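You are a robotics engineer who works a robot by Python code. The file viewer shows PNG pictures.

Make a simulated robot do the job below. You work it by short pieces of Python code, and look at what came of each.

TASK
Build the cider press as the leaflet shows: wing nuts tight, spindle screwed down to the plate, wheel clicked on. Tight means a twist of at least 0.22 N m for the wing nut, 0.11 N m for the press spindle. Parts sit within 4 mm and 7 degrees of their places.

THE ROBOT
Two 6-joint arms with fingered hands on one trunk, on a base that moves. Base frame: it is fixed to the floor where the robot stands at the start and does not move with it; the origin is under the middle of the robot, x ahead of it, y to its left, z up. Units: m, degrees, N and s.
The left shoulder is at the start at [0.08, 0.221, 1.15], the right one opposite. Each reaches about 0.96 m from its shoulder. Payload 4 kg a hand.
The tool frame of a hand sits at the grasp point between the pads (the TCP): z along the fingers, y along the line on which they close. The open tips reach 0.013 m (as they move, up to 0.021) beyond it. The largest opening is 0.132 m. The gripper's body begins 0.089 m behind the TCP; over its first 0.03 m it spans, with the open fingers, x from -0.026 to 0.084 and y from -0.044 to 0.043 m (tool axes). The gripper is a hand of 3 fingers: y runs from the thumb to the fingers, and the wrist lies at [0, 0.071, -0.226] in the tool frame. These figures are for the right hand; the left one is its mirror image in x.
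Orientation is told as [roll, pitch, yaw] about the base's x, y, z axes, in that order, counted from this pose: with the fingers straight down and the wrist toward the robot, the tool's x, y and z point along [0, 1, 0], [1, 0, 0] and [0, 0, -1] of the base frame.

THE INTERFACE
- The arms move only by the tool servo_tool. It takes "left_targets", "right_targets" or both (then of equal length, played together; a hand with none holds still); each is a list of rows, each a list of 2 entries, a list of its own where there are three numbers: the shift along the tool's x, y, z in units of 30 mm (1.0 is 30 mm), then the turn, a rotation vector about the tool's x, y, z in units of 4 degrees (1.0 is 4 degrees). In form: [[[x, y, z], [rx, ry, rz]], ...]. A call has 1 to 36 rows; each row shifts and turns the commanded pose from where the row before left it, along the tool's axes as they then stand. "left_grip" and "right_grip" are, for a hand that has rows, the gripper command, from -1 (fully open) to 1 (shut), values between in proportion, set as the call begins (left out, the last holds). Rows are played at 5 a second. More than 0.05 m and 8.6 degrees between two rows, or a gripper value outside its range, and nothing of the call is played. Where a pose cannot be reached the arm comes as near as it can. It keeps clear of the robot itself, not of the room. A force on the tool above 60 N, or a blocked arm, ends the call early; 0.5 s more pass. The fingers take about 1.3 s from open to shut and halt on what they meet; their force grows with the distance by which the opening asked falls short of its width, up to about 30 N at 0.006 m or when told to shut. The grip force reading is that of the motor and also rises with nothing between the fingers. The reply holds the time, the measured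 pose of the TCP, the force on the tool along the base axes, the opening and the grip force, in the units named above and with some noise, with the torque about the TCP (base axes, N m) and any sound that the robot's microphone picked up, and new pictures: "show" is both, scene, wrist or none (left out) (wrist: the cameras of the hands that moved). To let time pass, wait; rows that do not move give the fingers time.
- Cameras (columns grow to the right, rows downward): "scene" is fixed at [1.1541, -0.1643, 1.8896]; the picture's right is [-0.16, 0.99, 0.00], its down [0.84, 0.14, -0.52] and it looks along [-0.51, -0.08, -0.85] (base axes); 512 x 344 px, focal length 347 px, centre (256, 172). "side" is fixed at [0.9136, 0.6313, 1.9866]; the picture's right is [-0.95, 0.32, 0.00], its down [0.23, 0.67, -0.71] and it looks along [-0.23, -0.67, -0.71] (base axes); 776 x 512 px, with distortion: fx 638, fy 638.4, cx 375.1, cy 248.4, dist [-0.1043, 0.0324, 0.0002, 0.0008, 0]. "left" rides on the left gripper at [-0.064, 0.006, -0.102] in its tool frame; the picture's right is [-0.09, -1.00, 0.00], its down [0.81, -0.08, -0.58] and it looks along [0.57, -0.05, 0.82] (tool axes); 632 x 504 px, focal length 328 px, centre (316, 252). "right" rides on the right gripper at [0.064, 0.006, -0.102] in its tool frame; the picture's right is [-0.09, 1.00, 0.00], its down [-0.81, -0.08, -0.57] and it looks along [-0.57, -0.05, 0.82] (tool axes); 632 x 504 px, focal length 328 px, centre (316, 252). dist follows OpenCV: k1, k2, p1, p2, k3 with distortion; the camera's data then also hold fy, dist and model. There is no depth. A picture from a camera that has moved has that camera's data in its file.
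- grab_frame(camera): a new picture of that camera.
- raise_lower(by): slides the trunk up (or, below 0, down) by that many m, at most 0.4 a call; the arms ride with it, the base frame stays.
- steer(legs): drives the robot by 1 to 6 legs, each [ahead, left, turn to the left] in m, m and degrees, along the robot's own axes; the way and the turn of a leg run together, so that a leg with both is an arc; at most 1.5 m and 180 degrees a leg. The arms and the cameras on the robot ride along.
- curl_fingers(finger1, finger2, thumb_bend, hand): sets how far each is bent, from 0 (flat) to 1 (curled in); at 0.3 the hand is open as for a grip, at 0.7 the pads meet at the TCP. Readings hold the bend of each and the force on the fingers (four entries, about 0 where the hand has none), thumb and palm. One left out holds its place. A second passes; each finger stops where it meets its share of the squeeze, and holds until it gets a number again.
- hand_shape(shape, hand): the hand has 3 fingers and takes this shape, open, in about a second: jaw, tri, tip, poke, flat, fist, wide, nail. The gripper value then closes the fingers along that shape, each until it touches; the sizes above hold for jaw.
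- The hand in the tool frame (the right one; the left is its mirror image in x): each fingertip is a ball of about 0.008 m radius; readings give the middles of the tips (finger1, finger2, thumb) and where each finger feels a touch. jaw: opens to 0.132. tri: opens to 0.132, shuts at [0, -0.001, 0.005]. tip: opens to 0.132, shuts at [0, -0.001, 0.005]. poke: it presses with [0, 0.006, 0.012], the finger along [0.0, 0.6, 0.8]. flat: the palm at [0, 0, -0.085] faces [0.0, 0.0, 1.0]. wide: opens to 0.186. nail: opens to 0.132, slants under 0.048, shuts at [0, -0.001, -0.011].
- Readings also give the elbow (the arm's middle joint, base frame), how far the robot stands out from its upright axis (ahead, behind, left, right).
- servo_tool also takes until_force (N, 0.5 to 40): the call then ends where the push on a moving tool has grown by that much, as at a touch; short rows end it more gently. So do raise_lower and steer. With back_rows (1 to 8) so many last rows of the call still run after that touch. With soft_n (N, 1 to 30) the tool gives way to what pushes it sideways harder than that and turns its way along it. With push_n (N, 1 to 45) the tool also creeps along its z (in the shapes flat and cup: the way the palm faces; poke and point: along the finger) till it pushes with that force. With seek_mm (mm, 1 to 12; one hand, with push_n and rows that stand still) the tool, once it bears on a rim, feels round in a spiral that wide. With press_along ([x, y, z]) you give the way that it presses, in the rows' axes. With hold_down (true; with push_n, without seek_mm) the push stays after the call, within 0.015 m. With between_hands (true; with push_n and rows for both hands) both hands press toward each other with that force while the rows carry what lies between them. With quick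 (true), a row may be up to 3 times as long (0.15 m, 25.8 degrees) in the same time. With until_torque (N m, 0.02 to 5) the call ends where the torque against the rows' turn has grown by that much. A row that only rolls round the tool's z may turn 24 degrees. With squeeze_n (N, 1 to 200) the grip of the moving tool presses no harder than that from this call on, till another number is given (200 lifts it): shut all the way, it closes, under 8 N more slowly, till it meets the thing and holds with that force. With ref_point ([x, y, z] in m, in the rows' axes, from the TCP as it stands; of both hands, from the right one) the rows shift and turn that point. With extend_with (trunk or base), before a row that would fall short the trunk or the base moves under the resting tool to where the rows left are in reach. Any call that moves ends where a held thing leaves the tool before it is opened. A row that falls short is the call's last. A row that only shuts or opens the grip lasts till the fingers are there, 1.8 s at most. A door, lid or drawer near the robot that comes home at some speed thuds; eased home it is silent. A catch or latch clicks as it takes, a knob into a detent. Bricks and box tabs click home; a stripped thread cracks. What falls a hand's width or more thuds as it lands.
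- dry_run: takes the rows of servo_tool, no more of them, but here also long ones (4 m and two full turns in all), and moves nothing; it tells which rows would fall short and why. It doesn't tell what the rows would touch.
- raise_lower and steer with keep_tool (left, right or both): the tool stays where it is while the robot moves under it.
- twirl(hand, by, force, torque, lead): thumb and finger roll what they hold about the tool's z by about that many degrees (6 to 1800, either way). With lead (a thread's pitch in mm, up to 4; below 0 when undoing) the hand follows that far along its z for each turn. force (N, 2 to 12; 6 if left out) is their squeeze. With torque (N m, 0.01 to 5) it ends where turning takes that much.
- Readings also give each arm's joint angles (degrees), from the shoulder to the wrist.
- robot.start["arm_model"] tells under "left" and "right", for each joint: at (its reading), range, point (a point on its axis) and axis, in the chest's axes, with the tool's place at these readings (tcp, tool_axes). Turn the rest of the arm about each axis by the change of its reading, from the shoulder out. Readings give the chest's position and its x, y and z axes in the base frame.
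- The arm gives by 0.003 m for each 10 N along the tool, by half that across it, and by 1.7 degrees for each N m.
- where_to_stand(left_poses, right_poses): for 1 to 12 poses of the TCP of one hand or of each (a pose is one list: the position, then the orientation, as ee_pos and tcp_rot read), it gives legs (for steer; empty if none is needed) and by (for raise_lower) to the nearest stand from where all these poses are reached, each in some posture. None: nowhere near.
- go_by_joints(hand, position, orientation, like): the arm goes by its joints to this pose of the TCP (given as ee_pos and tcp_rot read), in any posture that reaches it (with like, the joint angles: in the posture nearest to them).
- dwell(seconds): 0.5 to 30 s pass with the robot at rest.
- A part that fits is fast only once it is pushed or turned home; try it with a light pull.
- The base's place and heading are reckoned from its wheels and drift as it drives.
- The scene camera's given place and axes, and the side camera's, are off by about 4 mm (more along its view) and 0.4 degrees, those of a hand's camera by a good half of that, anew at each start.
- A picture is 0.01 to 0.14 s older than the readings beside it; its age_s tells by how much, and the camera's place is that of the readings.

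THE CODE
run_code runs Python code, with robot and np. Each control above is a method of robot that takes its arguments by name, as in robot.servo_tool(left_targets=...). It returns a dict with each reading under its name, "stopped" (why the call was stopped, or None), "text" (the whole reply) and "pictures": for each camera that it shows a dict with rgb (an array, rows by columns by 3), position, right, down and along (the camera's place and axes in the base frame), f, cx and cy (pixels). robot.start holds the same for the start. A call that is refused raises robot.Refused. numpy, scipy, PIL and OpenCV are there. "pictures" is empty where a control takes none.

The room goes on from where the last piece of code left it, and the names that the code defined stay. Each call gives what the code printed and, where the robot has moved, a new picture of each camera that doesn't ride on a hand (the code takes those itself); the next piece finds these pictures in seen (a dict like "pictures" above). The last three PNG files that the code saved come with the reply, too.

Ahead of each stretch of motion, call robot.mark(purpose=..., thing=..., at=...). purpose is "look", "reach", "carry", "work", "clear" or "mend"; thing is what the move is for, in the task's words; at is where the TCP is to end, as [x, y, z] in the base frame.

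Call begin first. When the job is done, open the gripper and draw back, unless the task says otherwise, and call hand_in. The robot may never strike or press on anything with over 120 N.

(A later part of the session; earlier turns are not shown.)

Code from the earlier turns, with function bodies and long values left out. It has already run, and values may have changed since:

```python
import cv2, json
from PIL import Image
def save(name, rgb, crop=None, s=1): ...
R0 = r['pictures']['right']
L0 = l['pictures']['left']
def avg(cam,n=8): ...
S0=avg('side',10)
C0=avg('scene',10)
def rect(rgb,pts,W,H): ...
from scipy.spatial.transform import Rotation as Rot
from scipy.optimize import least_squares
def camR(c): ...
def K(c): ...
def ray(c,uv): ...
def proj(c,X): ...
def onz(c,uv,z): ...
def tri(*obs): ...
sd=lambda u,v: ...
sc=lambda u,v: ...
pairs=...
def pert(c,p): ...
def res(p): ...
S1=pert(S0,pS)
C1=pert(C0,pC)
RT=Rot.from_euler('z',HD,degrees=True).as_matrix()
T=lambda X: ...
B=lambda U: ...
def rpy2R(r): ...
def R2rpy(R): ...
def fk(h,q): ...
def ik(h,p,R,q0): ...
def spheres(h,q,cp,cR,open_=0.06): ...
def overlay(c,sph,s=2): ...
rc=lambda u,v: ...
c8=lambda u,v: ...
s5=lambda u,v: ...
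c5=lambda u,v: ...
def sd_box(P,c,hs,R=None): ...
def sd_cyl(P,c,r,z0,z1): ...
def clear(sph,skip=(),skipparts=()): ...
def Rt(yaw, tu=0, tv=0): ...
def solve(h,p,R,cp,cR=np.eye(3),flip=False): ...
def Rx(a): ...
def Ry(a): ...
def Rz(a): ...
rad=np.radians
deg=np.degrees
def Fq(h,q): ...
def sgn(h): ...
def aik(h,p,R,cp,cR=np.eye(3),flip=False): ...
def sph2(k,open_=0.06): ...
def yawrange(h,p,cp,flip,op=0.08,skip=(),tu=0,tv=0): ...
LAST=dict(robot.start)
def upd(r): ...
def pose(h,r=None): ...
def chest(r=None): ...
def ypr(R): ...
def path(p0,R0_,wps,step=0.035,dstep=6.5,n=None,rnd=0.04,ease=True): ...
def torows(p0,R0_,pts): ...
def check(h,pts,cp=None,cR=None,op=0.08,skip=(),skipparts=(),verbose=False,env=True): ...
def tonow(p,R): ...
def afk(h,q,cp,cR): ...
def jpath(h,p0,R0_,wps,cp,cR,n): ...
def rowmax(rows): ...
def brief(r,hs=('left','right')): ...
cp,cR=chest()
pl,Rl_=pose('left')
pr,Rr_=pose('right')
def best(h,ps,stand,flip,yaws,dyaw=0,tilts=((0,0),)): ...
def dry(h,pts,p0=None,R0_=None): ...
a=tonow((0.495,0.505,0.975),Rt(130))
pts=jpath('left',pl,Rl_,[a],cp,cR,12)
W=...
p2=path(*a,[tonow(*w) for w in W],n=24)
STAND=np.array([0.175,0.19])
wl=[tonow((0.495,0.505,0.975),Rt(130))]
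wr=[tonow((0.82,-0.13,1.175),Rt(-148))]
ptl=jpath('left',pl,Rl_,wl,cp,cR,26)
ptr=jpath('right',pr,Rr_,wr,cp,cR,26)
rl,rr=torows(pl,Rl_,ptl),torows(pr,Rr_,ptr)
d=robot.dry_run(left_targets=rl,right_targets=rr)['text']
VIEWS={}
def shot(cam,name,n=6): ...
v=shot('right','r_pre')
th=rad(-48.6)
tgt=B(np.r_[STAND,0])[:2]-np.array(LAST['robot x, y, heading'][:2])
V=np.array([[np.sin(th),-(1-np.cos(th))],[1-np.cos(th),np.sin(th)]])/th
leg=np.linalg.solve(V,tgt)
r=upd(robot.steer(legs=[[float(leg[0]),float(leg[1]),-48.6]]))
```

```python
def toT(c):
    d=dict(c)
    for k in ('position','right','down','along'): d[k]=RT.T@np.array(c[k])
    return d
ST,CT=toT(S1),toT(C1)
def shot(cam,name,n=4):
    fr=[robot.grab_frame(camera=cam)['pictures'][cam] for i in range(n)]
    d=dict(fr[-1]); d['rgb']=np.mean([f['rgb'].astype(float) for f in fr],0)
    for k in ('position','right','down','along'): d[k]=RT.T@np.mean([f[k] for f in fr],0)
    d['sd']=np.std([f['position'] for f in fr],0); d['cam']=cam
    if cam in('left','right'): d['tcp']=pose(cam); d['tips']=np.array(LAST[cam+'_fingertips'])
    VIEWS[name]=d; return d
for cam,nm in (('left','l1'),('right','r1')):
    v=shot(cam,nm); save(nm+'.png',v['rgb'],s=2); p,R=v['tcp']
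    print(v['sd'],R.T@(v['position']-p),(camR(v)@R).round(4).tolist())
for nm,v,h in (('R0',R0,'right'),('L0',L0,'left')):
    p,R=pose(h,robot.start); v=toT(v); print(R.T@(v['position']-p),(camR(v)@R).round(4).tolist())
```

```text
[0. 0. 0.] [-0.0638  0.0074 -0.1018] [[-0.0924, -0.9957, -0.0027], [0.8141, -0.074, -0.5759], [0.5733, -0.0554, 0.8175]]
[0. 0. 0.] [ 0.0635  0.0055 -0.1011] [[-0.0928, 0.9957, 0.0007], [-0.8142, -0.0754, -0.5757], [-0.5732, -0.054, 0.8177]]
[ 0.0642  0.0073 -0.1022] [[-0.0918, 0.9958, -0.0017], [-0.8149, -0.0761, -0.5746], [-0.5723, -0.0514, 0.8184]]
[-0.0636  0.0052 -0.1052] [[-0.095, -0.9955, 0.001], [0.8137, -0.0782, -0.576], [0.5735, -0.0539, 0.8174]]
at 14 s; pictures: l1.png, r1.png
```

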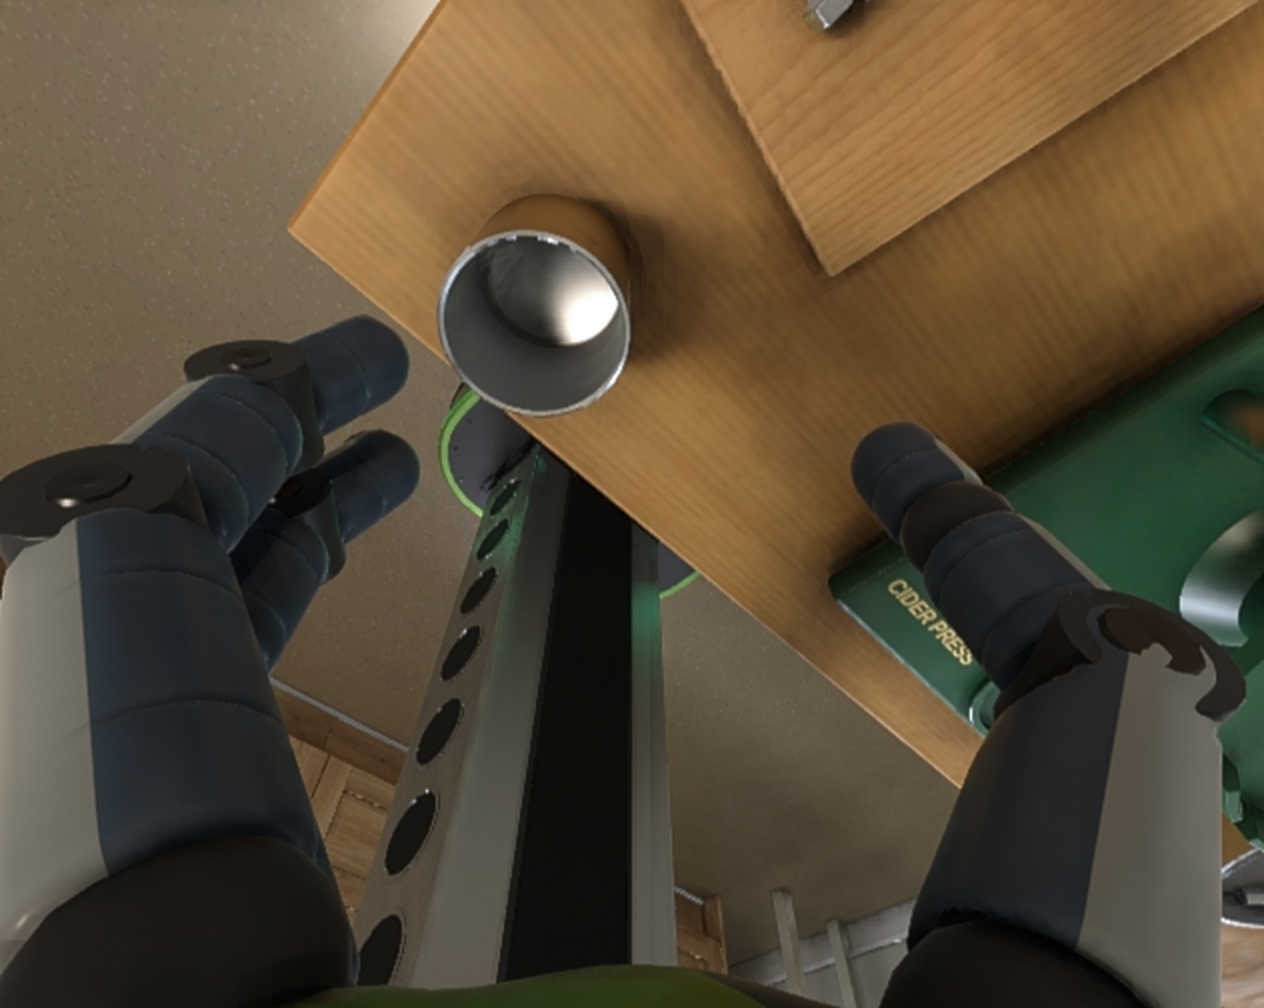

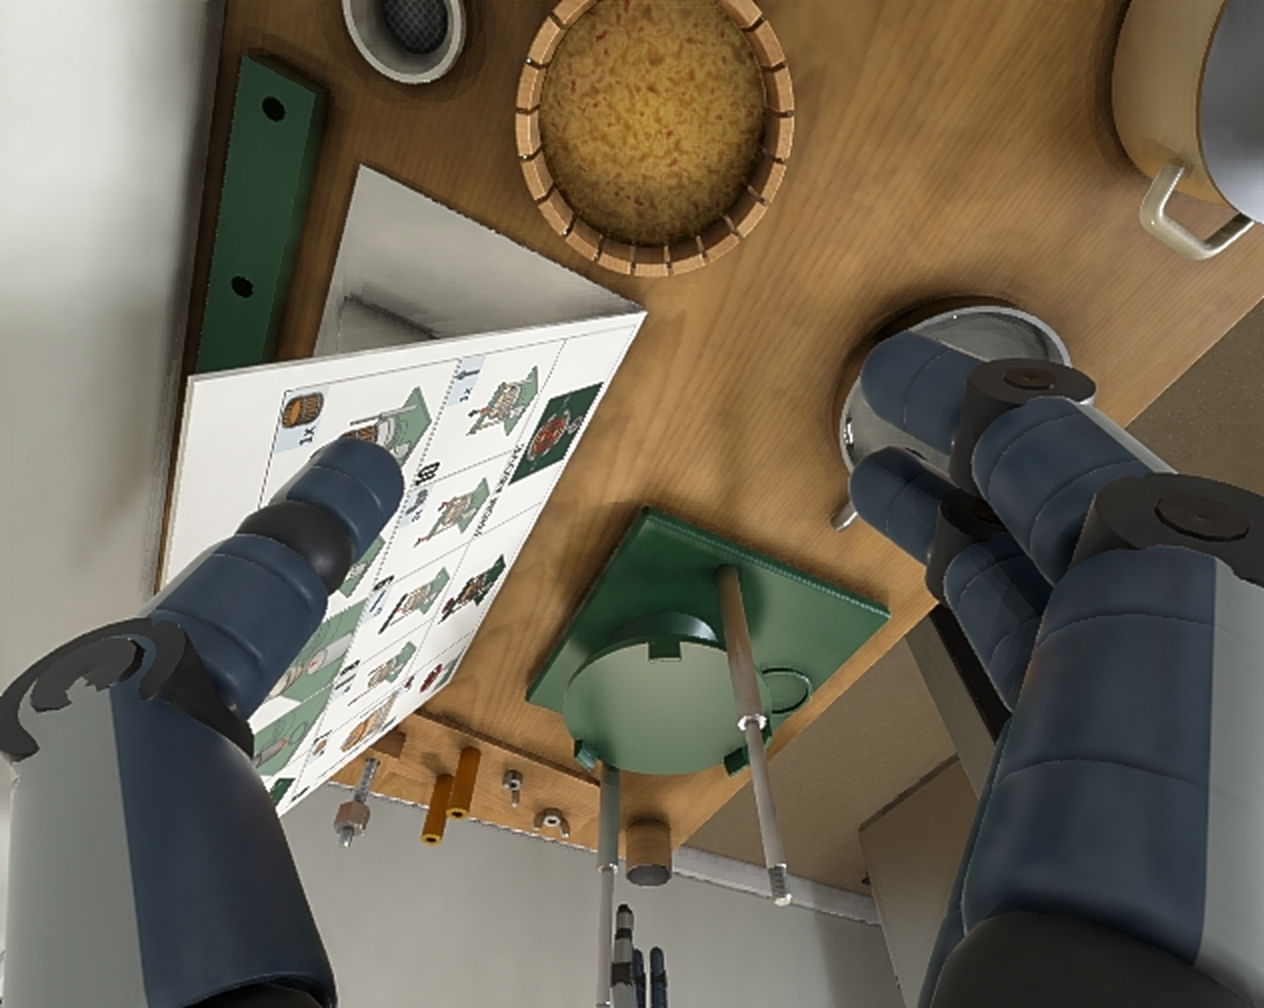

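```python
VIEWS['r0']=toT(R0); VIEWS['r0']['cam']='right'; VIEWS['side']=toT(S0); VIEWS['side']['cam']='side'; VIEWS['scene']=toT(C0); VIEWS['scene']['cam']='scene'
EPOCH={'r0':0,'r_pre':0,'side':-1,'scene':-1}   # 0: before the drive; -1: fixed camera; 1 (default): now
OBS={}
def ob(view,d,s=2,off=(0,0)):
    for k,uv in d.items(): OBS[(view,k)]=np.array(uv,float)/s+off
for k,(a,b) in pairs.items():
    if k in ('spout','basket top','ring','rodL foot','wheel hub'): continue
    OBS[('side',k)]=np.array(sd(*a))-.5; OBS[('scene',k)]=np.array(sc(*b))
ob('scene',{'beam h1':(147,640),'beam h2':(189,735),'leaf foot R':(210,635)},4,(60,10))
ob('r_pre',{'base BL':(500,156),'base BR':(971,8),'base FL':(618,497),'rodL top':(523,550),'rodL shoulder':(556,397),'rodR shoulder':(1071,274),'sleeve1 top':(246,199),'sleeve2 top':(134,214),'nut1':(317,285),'nut2':(305,400),'board c1':(430,437),'board c2':(291,452)})
ob('l1',{'table corner FL':(289,230),'board c1':(832,276),'base FL':(831,584),'cup top':(535,321)})
ob('r1',{'base BR':(645,511),'base FR':(889,616),'base BL':(527,696),'rodR top':(783,900),'rodR shoulder':(752,722),'sleeve1 top':(458,813),'sleeve2 top':(432,838),'nut1':(513,780),'nut2':(551,820),'cup top':(650,874),'leaf TR':(188,377),'leaf BR':(647,312),'leaf foot R':(360,164),'beam h1':(273,108),'beam h2':(242,286),'spindle top':(346,843),'rodL shoulder':(606,868)})
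ob('r0',{'leaf BR':(1225,443)},4,(150,180))
CAL={'left':np.zeros(6),'right':np.zeros(6),'side':np.zeros(6),'scene':np.zeros(6)}; ODO={0:np.zeros(3)}
def cor(name,cal=None,odo=None):
    cal=cal or CAL; odo=odo or ODO
    v=VIEWS[name] if isinstance(name,str) else name
    d=dict(v); M=camR(v); c=cal[v['cam']]
    pos=v['position']+M.T@c[:3]; M=Rot.from_rotvec(c[3:]).as_matrix()@M
    e=EPOCH.get(name,None) if isinstance(name,str) else None
    if e==-1: e=0
    if e in odo:
        o=odo[e]; Z=Rz(o[2]); pv=np.array([0.175,0.19,0]); pos=Z@(pos-pv)+pv+[o[0],o[1],0]; M=M@Z.T
    d['position']=pos; d['right'],d['down'],d['along']=M; return d
PTS={}; SIG={}; EXTRA=[]
def BA(show=True):
    global CAL,ODO
    cnt={}
    for (v,k) in OBS: cnt.setdefault(k,[]).append(v)
    ks=[k for k in cnt if len(cnt[k])>1]
    X0=np.array([PTS[k] if k in PTS else tri(*[(cor(v),OBS[(v,k)]) for v in cnt[k]])[0] for k in ks])
    vs=sorted({v for k in ks for v in cnt[k]}); es=sorted(ODO)
    by={v:[(i,k) for i,k in enumerate(ks) if (v,k) in OBS] for v in vs}
    def un(p): return dict(zip(('left','right','side','scene'),p[:24].reshape(4,6))),dict(zip(es,p[24:24+3*len(es)].reshape(-1,3))),p[24+3*len(es):].reshape(-1,3)
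    def f(p):
        cal,odo,X=un(p); r=[]
        for v in vs:
            c=cor(v,cal,odo); r.append(((proj(c,X[[i for i,k in by[v]]])-np.array([OBS[(v,k)] for i,k in by[v]]))/np.array([SIG.get((v,k),SIG.get(k,0.8)) for i,k in by[v]])[:,None]).ravel())
        for h in('left','right'): r+= [cal[h][:3]/0.0018,cal[h][3:]/rad(0.2)]
        for h in('side','scene'): r+= [cal[h][:3]/0.004,cal[h][3:]/rad(0.4)]
        for e in es: r+=[odo[e]/np.array([0.006,0.006,rad(1)])]
        D=dict(zip(ks,X))
        for g in EXTRA: r.append(np.atleast_1d(g(D,cal)))
        return np.concatenate(r)
    s=least_squares(f,np.r_[np.concatenate([CAL[h] for h in('left','right','side','scene')]),np.concatenate([ODO[e] for e in es]),X0.ravel()],loss='soft_l1',x_scale=0.001)
    CAL,ODO,X=un(s.x); PTS.update(dict(zip(ks,X)))
    if show:
        for h in CAL: print(h,(CAL[h][:3]*1000).round(1),deg(CAL[h][3:]).round(2))
        print('odo',{e:((o[:2]*1000).round(1),deg(o[2]).round(2)) for e,o in ODO.items()})
        for k in ks:
            if show is True or k in show: print(k,PTS[k].round(4),{v:round(float(np.linalg.norm(proj(cor(v),PTS[k])[0]-OBS[(v,k)])),1) for v in cnt[k]})
EXTRA=[lambda D,c:(D['rodL top'][:2]-D['rodL shoulder'][:2])/0.0003,lambda D,c:(D['rodR top'][:2]-D['rodR shoulder'][:2])/0.0003,lambda D,c:(D['rodL top'][2]-D['rodR top'][2])/0.0003,lambda D,c:(D['rodL shoulder'][2]-D['rodR shoulder'][2])/0.0003]
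for k in ('base FL','base BL','base FR','base BR','table corner FL','spindle top','leaf BL','leaf BR'): SIG[k]=1.5
BA()
```

```text
left [ 0.   1.9 -0.8] [ 0.06 -0.05  0.08]
right [-0.2 -1.4  1.5] [ 0.01  0.12 -0.18]
side [ 0.7  0.2 -3.4] [-0.07 -0.29 -0.02]
scene [ 2.2 -0.   0.8] [ 0.07 -0.52  0.03]
odo {0: (array([ 3.5, -2. ]), np.float64(-0.31))}
table corner FL [0.4159 0.5965 0.8386] {'side': 1.1, 'scene': 0.6, 'l1': 0.2}
base FL [0.4568 0.3365 0.8507] {'side': 2.7, 'scene': 1.2, 'r_pre': 1.4, 'l1': 1.4}
base BL [0.7016 0.3354 0.8536] {'side': 0.4, 'scene': 1.3, 'r_pre': 0.4, 'r1': 0.7}
base FR [0.4564 0.0825 0.857 ] {'side': 0.3, 'scene': 0.6, 'r1': 0.1}
rodL top [0.6175 0.3154 1.1167] {'side': 0.5, 'scene': 0.2, 'r_pre': 0.2}
rodR top [0.6146 0.1001 1.1167] {'side': 0.6, 'scene': 0.1, 'r1': 0.2}
rodL shoulder [0.6175 0.3154 1.0088] {'side': 0.3, 'scene': 0.1, 'r_pre': 0.2, 'r1': 0.5}
cup top [0.4708 0.5233 0.8929] {'side': 1.3, 'scene': 0.7, 'l1': 0.5, 'r1': 1.4}
sleeve1 top [0.7219 0.4519 0.9193] {'side': 0.1, 'scene': 0.1, 'r_pre': 0.1, 'r1': 0.5}
sleeve2 top [0.7307 0.5114 0.9186] {'side': 0.1, 'scene': 0.1, 'r_pre': 0.1, 'r1': 0.3}
nut1 [0.6649 0.4717 0.8595] {'side': 0.3, 'scene': 0.3, 'r_pre': 0.5, 'r1': 1.2}
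nut2 [0.5972 0.5214 0.8614] {'side': 0.2, 'scene': 0.2, 'r_pre': 0.4, 'r1': 0.5}
spindle top [0.8128 0.4672 0.9636] {'side': 0.6, 'scene': 0.7, 'r1': 0.1}
board c1 [0.5405 0.4557 0.85  ] {'side': 0.6, 'scene': 1.0, 'r_pre': 1.0, 'l1': 0.8}
board c2 [0.5579 0.5618 0.8507] {'side': 0.3, 'scene': 0.6, 'r_pre': 0.1}
board c3 [0.8707 0.5128 0.8451] {'side': 0.1, 'scene': 0.2}
leaf TL [0.9291 0.3562 1.1026] {'side': 0.2, 'scene': 0.2}
leaf TR [ 0.924  -0.0632  1.1025] {'side': 0.8, 'scene': 0.1, 'r1': 0.1}
leaf BL [0.7787 0.3585 0.8495] {'side': 0.0, 'scene': 0.0}
leaf BR [ 0.7719 -0.0617  0.8464] {'side': 0.5, 'scene': 0.8, 'r1': 0.2, 'r0': 0.3}
leaf foot [0.9693 0.3543 0.8407] {'side': 0.1, 'scene': 0.1}
beam h1 [ 1.0075 -0.0753  0.8605] {'scene': 0.1, 'r1': 0.0}
beam h2 [1.0095 0.0331 0.86  ] {'scene': 0.2, 'r1': 0.1}
leaf foot R [ 0.963  -0.0644  0.8444] {'scene': 0.6, 'r1': 0.1}
base BR [0.7015 0.0783 0.8552] {'r_pre': 0.0, 'r1': 0.1}
rodR shoulder [0.6146 0.1001 1.0088] {'r_pre': 0.1, 'r1': 0.1}
at 14 s; pictures: none, as the robot has not moved
```

```python
from scipy.ndimage import map_coordinates, gaussian_filter
def circ(c,r,n=72,a0=0,a1=360,ax=None):
    a=rad(np.linspace(a0,a1,n,endpoint=False)); P=np.c_[r*np.cos(a),r*np.sin(a),0*a]
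    if ax is not None: P=P@ax.T
    return np.array(c)+P
def draw(v,curves=(),pts=(),crop=None,s=4,name='a.png',gain=1,ret=False):
    c=cor(v) if isinstance(v,str) else v
    H,W=c['rgb'].shape[:2]
    if crop is None: crop=(0,0,W,H)
    x0,y0,x1,y1=[int(x) for x in crop]; x0=max(x0,0);y0=max(y0,0);x1=min(x1,W);y1=min(y1,H)
    im=np.clip(255*(np.clip(c['rgb'][y0:y1,x0:x1],0,255)/255)**(1/gain),0,255).astype(np.uint8)
    im=cv2.resize(im,None,fx=s,fy=s,interpolation=cv2.INTER_CUBIC)
    cols=[(255,0,255),(0,255,255),(255,255,0),(255,0,0),(0,255,0)]
    for i,C in enumerate(curves):
        for uv in (proj(c,C)-[x0,y0])*s:
            if np.abs(uv).max()<1e4: cv2.circle(im,(int(uv[0]),int(uv[1])),1,cols[i%5],-1)
    for p in pts:
        uv=(proj(c,p)[0]-[x0,y0])*s
        if np.abs(uv).max()<1e4: cv2.drawMarker(im,(int(uv[0]),int(uv[1])),(255,0,0),cv2.MARKER_CROSS,10,1)
    if ret: return im
    Image.fromarray(im).save(name); print(name,'crop',(x0,y0),'scale',s)
def around(v,p,hw,hh=None):
    uv=proj(cor(v) if isinstance(v,str) else v,p)[0]; hh=hh or hw; return (uv[0]-hw,uv[1]-hh,uv[0]+hw,uv[1]+hh)
def fitpts(obs,c0,r0,z=None,r=None):
    """obs: list of (view, [uv..]) on a level circle"""
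    def un(p): return np.array([p[0],p[1],p[2] if z is None else z]),(p[3] if r is None else r)
    cs=[cor(v) if isinstance(v,str) else v for v,_ in obs]
    def f(p):
        c,rr=un(p); o=[]
        for cam,(v,uvs) in zip(cs,obs):
            Q=proj(cam,circ(c,rr,720))
            for uv in uvs:
                d=np.linalg.norm(Q-uv,axis=1); i=d.argmin(); t=Q[(i+1)%720]-Q[i-1]; t/=np.linalg.norm(t); w=uv-Q[i]; o.append(t[0]*w[1]-t[1]*w[0])
        return np.r_[o,(p[2]-c0[2])*1,(p[3]-r0)*1]
    s=least_squares(f,np.r_[c0,r0],x_scale=0.001,diff_step=1e-4,loss='soft_l1',f_scale=0.5); c,rr=un(s.x)
    return c,rr,round(float(np.sqrt(np.mean(s.fun**2))),2)
def edges(v,c,r,a0=0,a1=360,n=60,w=3,pol=0,chan=None,sig=0.6,minm=6):
    cam=cor(v) if isinstance(v,str) else v
    img=cam['rgb'].astype(float); img=np.stack([gaussian_filter(img[...,k],sig) for k in range(3)],-1)
    Q=proj(cam,circ(c,r,n,a0,a1)); Q2=proj(cam,circ(c,r,n,a0+1,a1+1)); Qo=proj(cam,circ(c,r*1.05,n,a0,a1)); out=[]
    ts=np.arange(-w,w+.01,0.1)
    for q,q2,qo in zip(Q,Q2,Qo):
        t=q2-q; nn=np.array([t[1],-t[0]]); nn/=np.linalg.norm(nn)
        if nn@(qo-q)<0: nn=-nn
        S=q+ts[:,None]*nn-0.5
        if S.min()<1 or S[:,0].max()>img.shape[1]-2 or S[:,1].max()>img.shape[0]-2: continue
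        pr=np.stack([map_coordinates(img[...,k],[S[:,1],S[:,0]],order=3,prefilter=False) for k in range(3)],1)
        g=np.gradient(pr,0.1,axis=0)
        m=np.linalg.norm(g,axis=1) if pol==0 else pol*(g@(np.array(chan) if chan is not None else np.ones(3)/3**.5))
        i=m.argmax()
        if 0<i<len(ts)-1 and m[i]>minm: out.append(q+ts[i]*nn)
    return np.array(out)
def fitcirc(specs,c,r,z=None,rfix=None,it=3):
    c=np.array(c,float)
    if z is not None: c[2]=z
    for k in range(it):
        obs=[(s[0],edges(s[0],c,r,**s[1])) for s in specs]
        c,r,e=fitpts(obs,c,r,z,rfix)
    return c,round(float(r),4),e,[len(o[1]) for o in obs]
print(fitpts([('l1',np.array([(438,315),(631,325),(530,230),(540,416),(462,258),(607,390)])/2)],PTS['cup top'],0.028,z=0.892))
cc=fitcirc([('l1',dict(pol=-1,w=2))],PTS['cup top'],0.028,z=0.892); print(cc)
ring=np.array([0.491,0.2095,0.863])
draw('l1',[circ(cc[0],cc[1]),circ(cc[0]-[0,0,0.053],cc[1])],crop=around('l1',cc[0],90),s=5,name='a.png')
draw('r1',[circ(ring,0.033,40)],crop=around('r1',ring+[0.05,0,0.05],70),s=7,name='b.png',gain=1.5)
draw('r_pre',[circ(ring,0.033,40)],crop=around('r_pre',ring+[0.05,0,0.05],70),s=7,name='c.png',gain=1.5)
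```

```text
(array([0.4686, 0.5213, 0.892 ]), np.float64(0.028099678242036796), 0.21)
(array([0.4685, 0.5213, 0.892 ]), 0.028, 0.46, [57])
a.png crop (177, 75) scale 5
b.png crop (299, 291) scale 7
c.png crop (319, 128) scale 7
at 14 s; pictures: a.png, b.png, c.png
```

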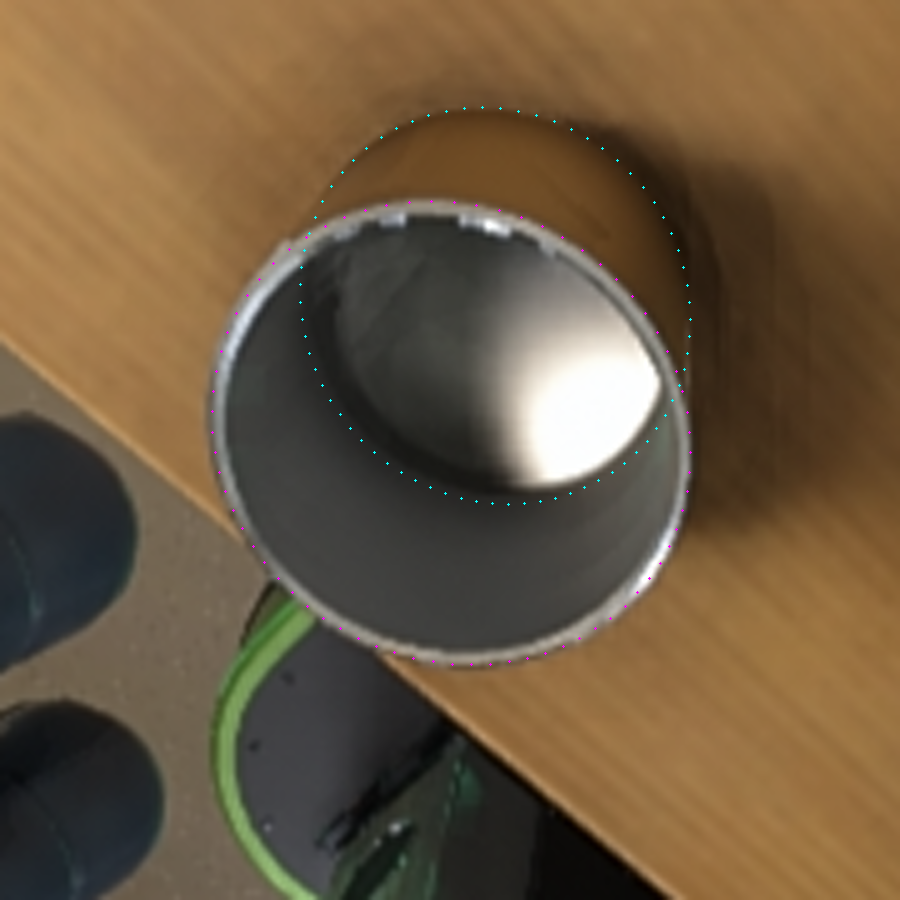

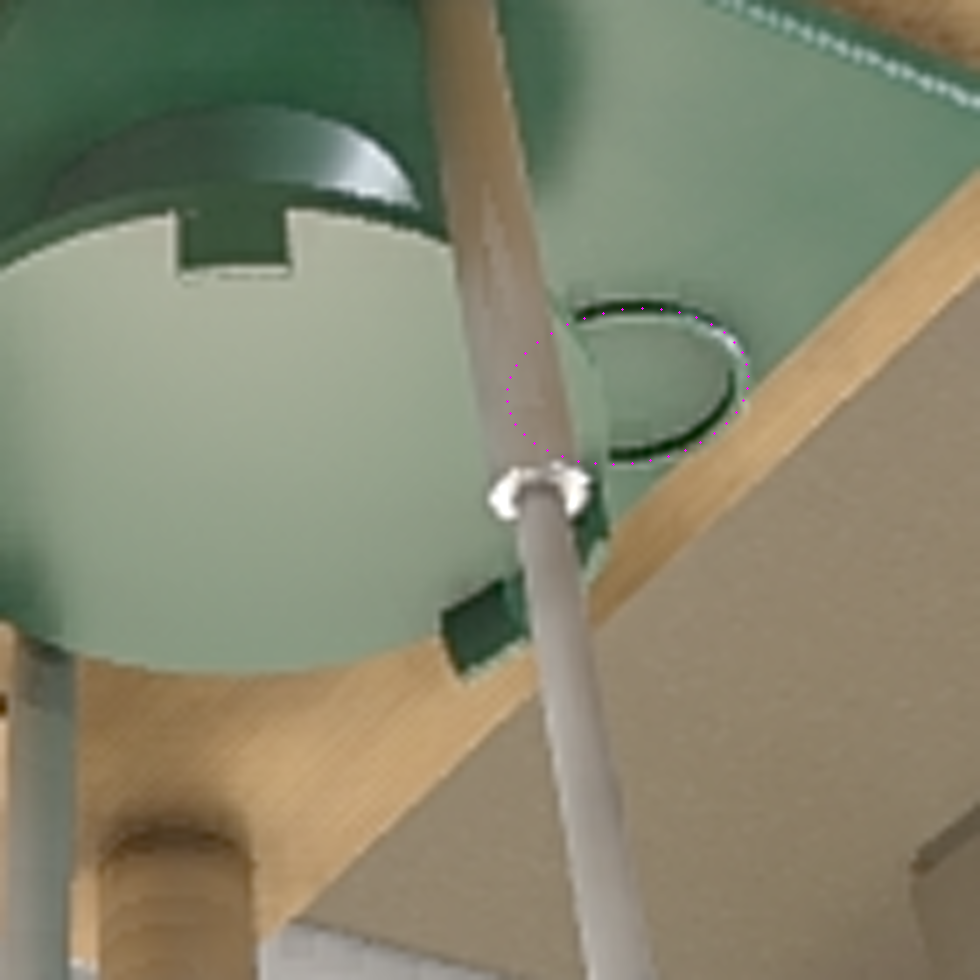

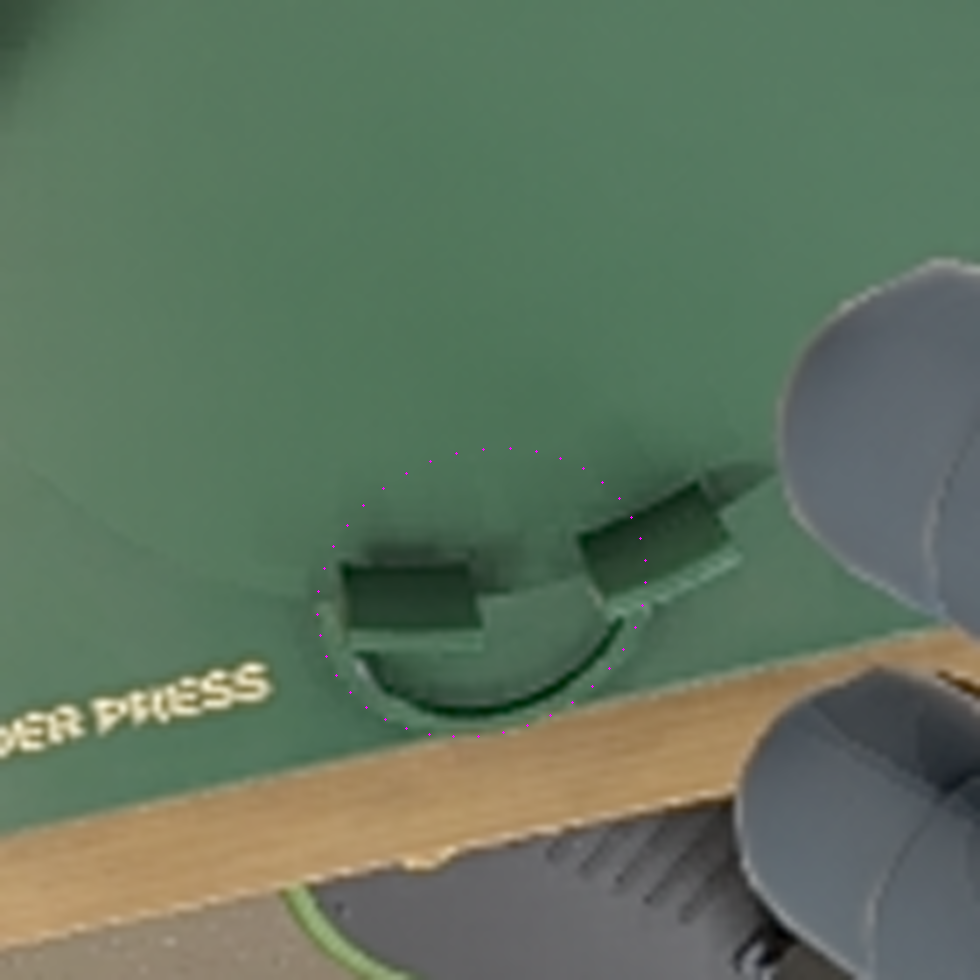

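```python
SAMP={'left':[],'right':[]}
for nm in ('l1','r1'):
    v=VIEWS[nm]; p,R=v['tcp']; SAMP[v['cam']].append((R.T@(v['position']-p),camR(v)@R))
for v,h in ((R0,'right'),(L0,'left')):
    p,R=pose(h,robot.start); v=toT(v); SAMP[h].append((R.T@(v['position']-p),camR(v)@R))
def mount(h):
    # both hands are mirror images: pool the samples
    Mx=np.diag([-1,1,1.]); ps=[];Rs=[]
    for g in SAMP:
        for p,M in SAMP[g]:
            ps.append(p if g==h else Mx@p); Rs.append(M if g==h else Mx@M@Mx)
    nom=np.array([0.064*(1 if h=='right' else -1),0.006,-0.102])
    return (np.sum(ps,0)+12*nom)/(len(ps)+12), Rot.from_matrix(np.array(Rs)).mean().as_matrix()
_seen=set()
def now(h):
    c=toT(robot.grab_frame(camera=h)['pictures'][h]); key=(h,LAST['clock'])
    p,R=pose(h); s=(R.T@(c['position']-p),camR(c)@R)
    mp,mR=mount(h)
    if key not in _seen and np.linalg.norm(s[0]-mp)<0.004: _seen.add(key); SAMP[h].append(s); mp,mR=mount(h)
    R=camR(c).T@mR; return c['position']-R@mp, R
def G(w): return float(np.clip(1-w/0.066,-1,1))
def go(h,wps,grip=None,op=0.08,skip=(),skipparts=(),force=False,joint=0,pk={},quiet=False,**kw):
    p0,R0_=now(h); cp,cR=chest()
    pts=jpath(h,p0,R0_,wps,cp,cR,joint) if joint else path(p0,R0_,wps,**pk)
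    check(h,pts,op=op,skip=skip,skipparts=skipparts); rows=torows(p0,R0_,pts)
    d=robot.dry_run(**{h+'_targets':rows})['text']
    if 'fall short' in d and not force: print('NOT RUN',d[:400]); return None
    a={h+'_targets':rows}
    if grip is not None: a[h+'_grip']=grip
    r=upd(robot.servo_tool(**a,**kw)); brief(r,(h,))
    p,R=now(h); print('  at',p.round(4),ypr(R),'err mm',((p-pts[-1][0])*1000).round(1))
    return r
def hold(h,n=1,grip=None,**kw):
    a={h+'_targets':[[[0,0,0],[0,0,0]]]*n}
    if grip is not None: a[h+'_grip']=grip
    r=upd(robot.servo_tool(**a,**kw)); brief(r,(h,)); return r
CUP=np.array([0.4686,0.5213])
robot.mark(purpose='reach',thing='juice cup',at=list(B((*CUP,0.875))))
r=go('left',[((*CUP,0.925),Rt(115)),((*CUP,0.875),Rt(115))],pk=dict(step=0.022,rnd=0.02))
v=shot('left','l2'); draw('l2',[circ((*CUP,0.892),0.028)],s=2)
```

```text
left rows 7 margin 6 max dq 7 clear (0.051, 'table', 'fing', 6) q end [  43.  -19.    0.  112.   39. -104.   78.]
left T [0.4702 0.5206 0.8741] [  0.2   0.1 114.9] F [ 0.1  1.  -0.7] M [-0.019 -0.037 -0.01 ] w 0.086 gf 0.1 q [  44  -20    0  112   39 -104   77]
["left joints allow a turn about the tool's z of: [20.0, -20.0]"]
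  at [0.4696 0.52   0.8742] [  0.17   0.04 114.85] err mm [ 1.  -1.3 -0.8]
a.png crop (0, 0) scale 2
at 16 s; pictures: scene, side, a.png
```

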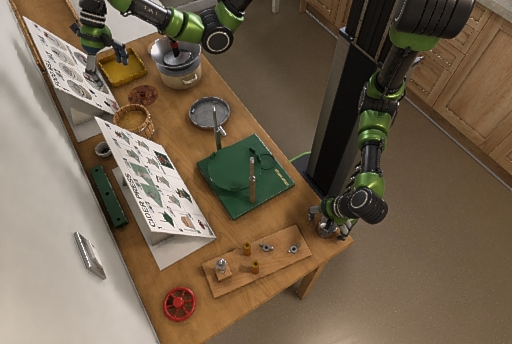

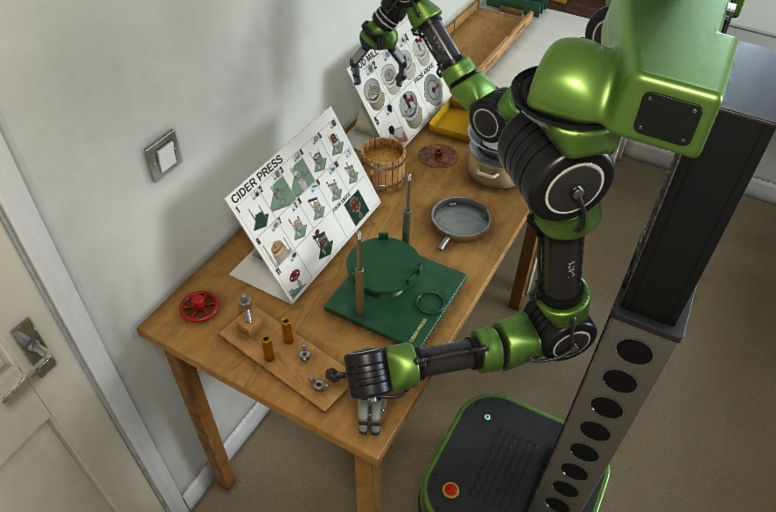

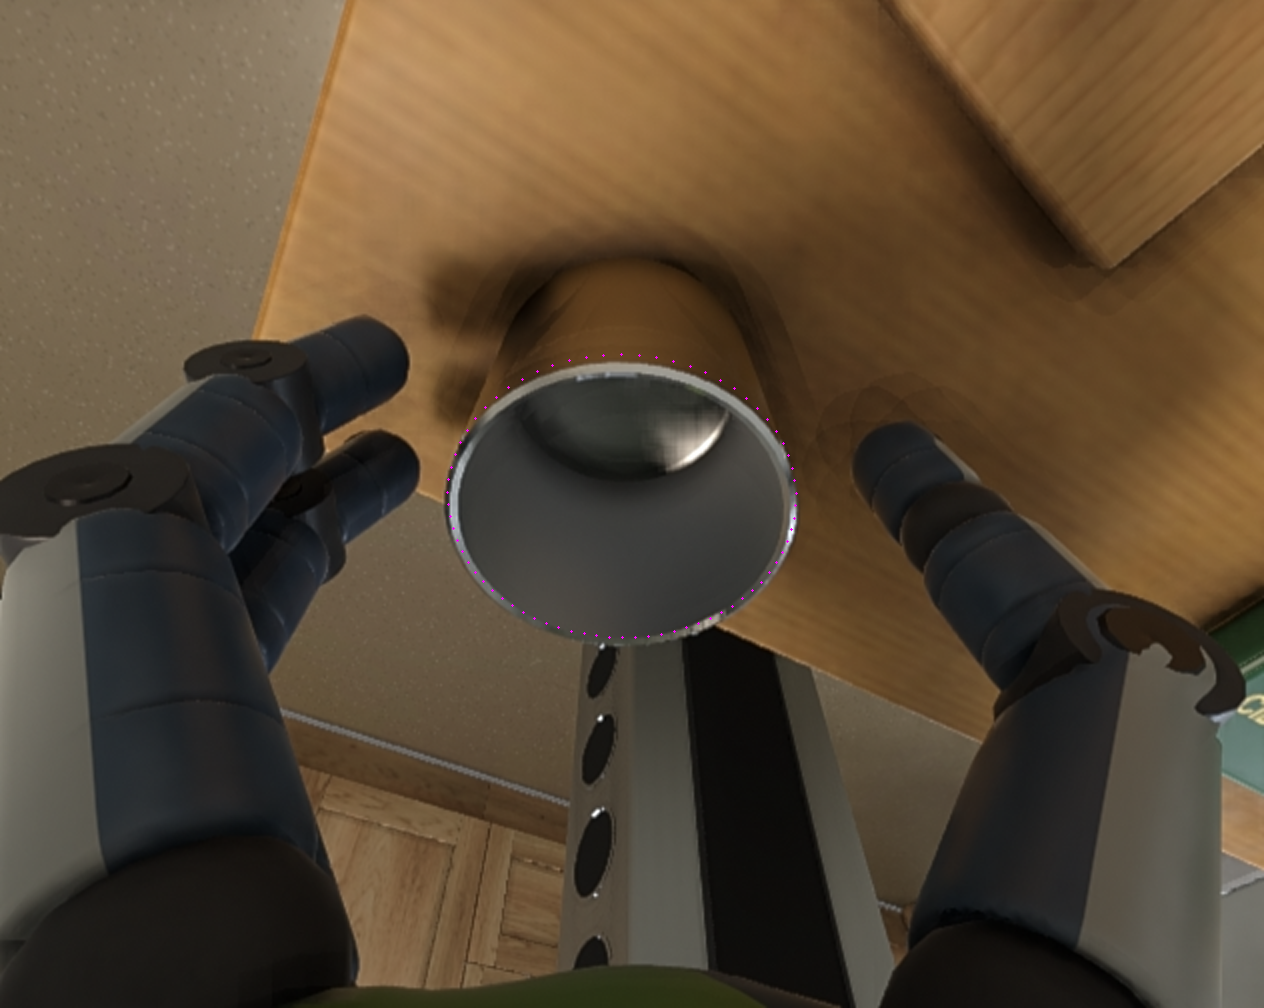

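```python
cc=fitcirc([('l1',dict(pol=-1,w=2)),('l2',dict(pol=-1,w=5))],(*CUP,0.894),0.028); print(cc)
ob('l2',{'board c1':(1112,270)})
r=hold('left',1,grip=1,squeeze_n=14)
print(r['left_fingertips'],r['left_finger forces'])
v=shot('left','l3'); c3=fitcirc([('l3',dict(pol=-1,w=5))],cc[0],cc[1],z=cc[0][2]); print(c3, now('left')[0])
robot.mark(purpose='carry',thing='juice cup',at=list(B((0.492,0.2095,0.893))))
r=go('left',[((0.474,0.52,0.915),Rt(115)),((0.51,0.47,0.935),Rt(108)),((0.505,0.33,0.935),Rt(98)),((0.488,0.2095,0.925),Rt(98))],op=0.056,pk=dict(step=0.03,rnd=0.03))
v=shot('left','l4'); draw('l4',[circ(ring,0.033)],s=2)
```

```text
(array([0.4696, 0.5217, 0.8955]), 0.0273, 0.8, [56, 51])
left T [0.4701 0.5207 0.8741] [  0.2   0.  115. ] F [0.1 0.  0.4] M [ 0.001 -0.014  0.   ] w 0.0496 gf 13.8 q [  44  -20    0  112   39 -104   77]
["left joints allow a turn about the tool's z of: [20.0, -20.0]"]
[[-0.0119, 0.0335, 0.0046], [0.0112, 0.0345, 0.0051], [0.0001, -0.0311, 0.0034]] [6.9, 6.5, 0.1, 0.0, 13.3, 0.0]
(array([0.4693, 0.5218, 0.8955]), 0.0274, 1.23, [54]) [0.4696 0.5201 0.874 ]
left rows 14 margin 8 max dq 7 clear (0.027, 'rods', 'cam', 9) q end [-30. -19.   0. 120.  31. -76. 127.]
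left T [0.4902 0.2098 0.9252] [-0.1 -0.1 98.3] F [-0.3  0.4 -0.7] M [ 0.022 -0.006  0.   ] w 0.0491 gf 14.4 q [-30 -19   0 120  31 -76 128]
["left joints allow a turn about the tool's z of: [60.0, -30.0]"]
  at [0.4895 0.2102 0.9251] [-0.04 -0.2  98.38] err mm [1.5 0.7 0.1]
a.png crop (0, 0) scale 2
at 21 s; pictures: scene, side, a.png
```

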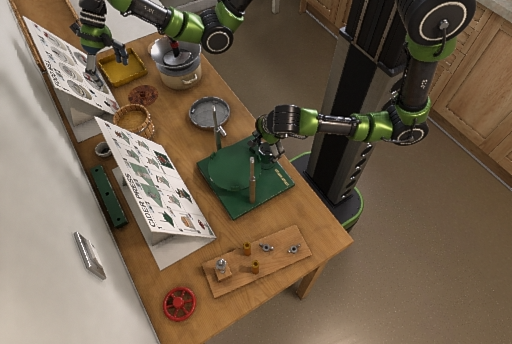

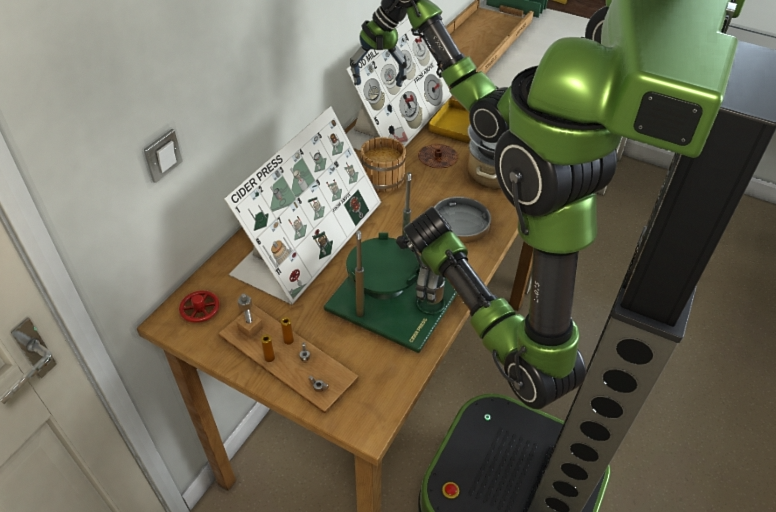

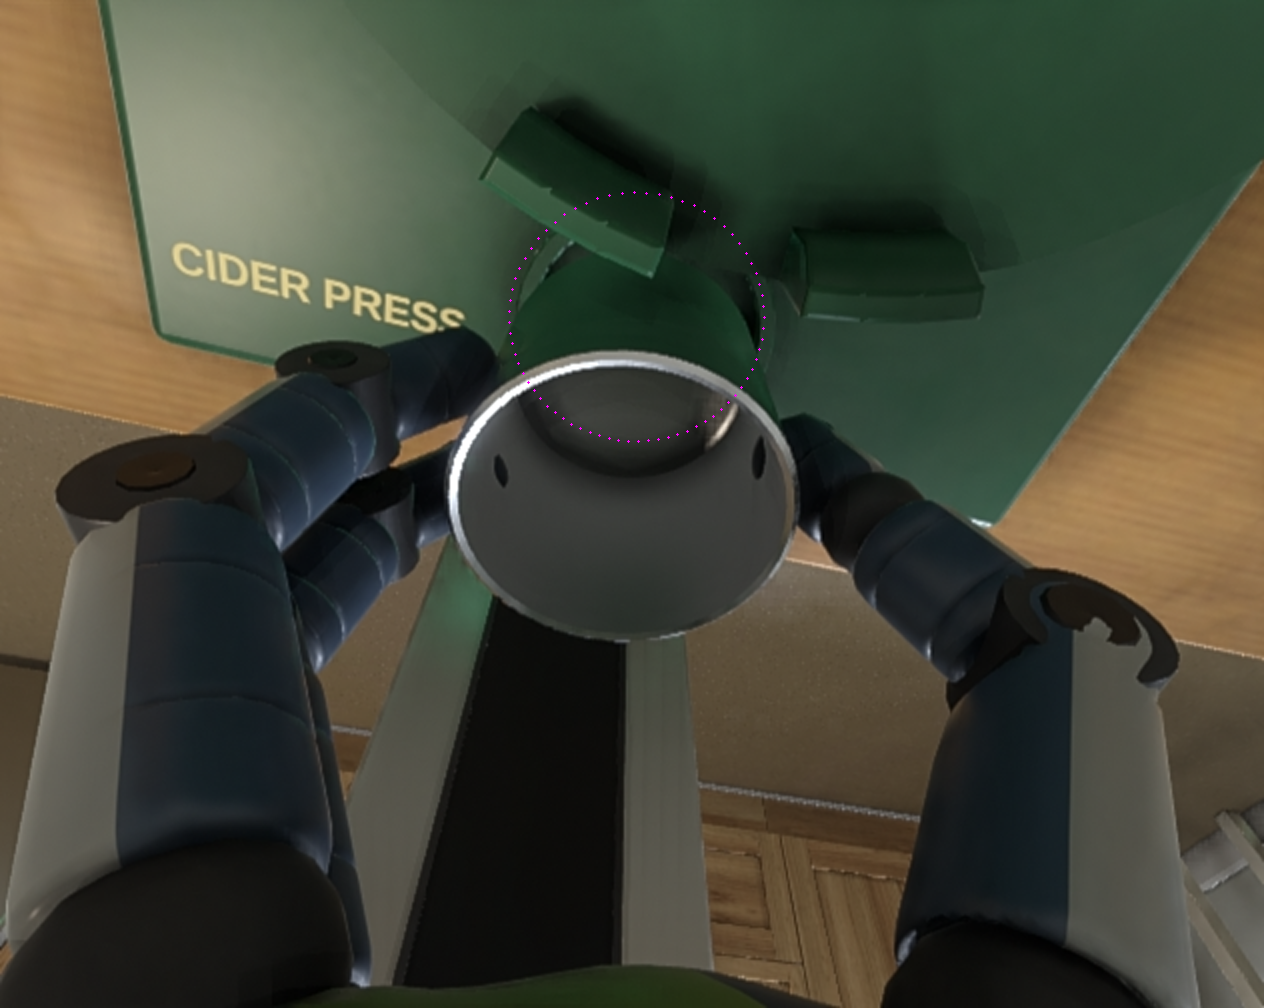

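```python
draw('l4',[],crop=(60,30,520,290),s=3,name='a.png',gain=1.8)
draw('r_pre',[],crop=(290,180,440,260),s=9,name='b.png',gain=1.6)
draw('l1',[],crop=(400,260,520,380),s=8,name='c.png',gain=1.6)
```

```text
a.png crop (60, 30) scale 3
b.png crop (290, 180) scale 9
c.png crop (400, 260) scale 8
at 21 s; pictures: a.png, b.png, c.png
```

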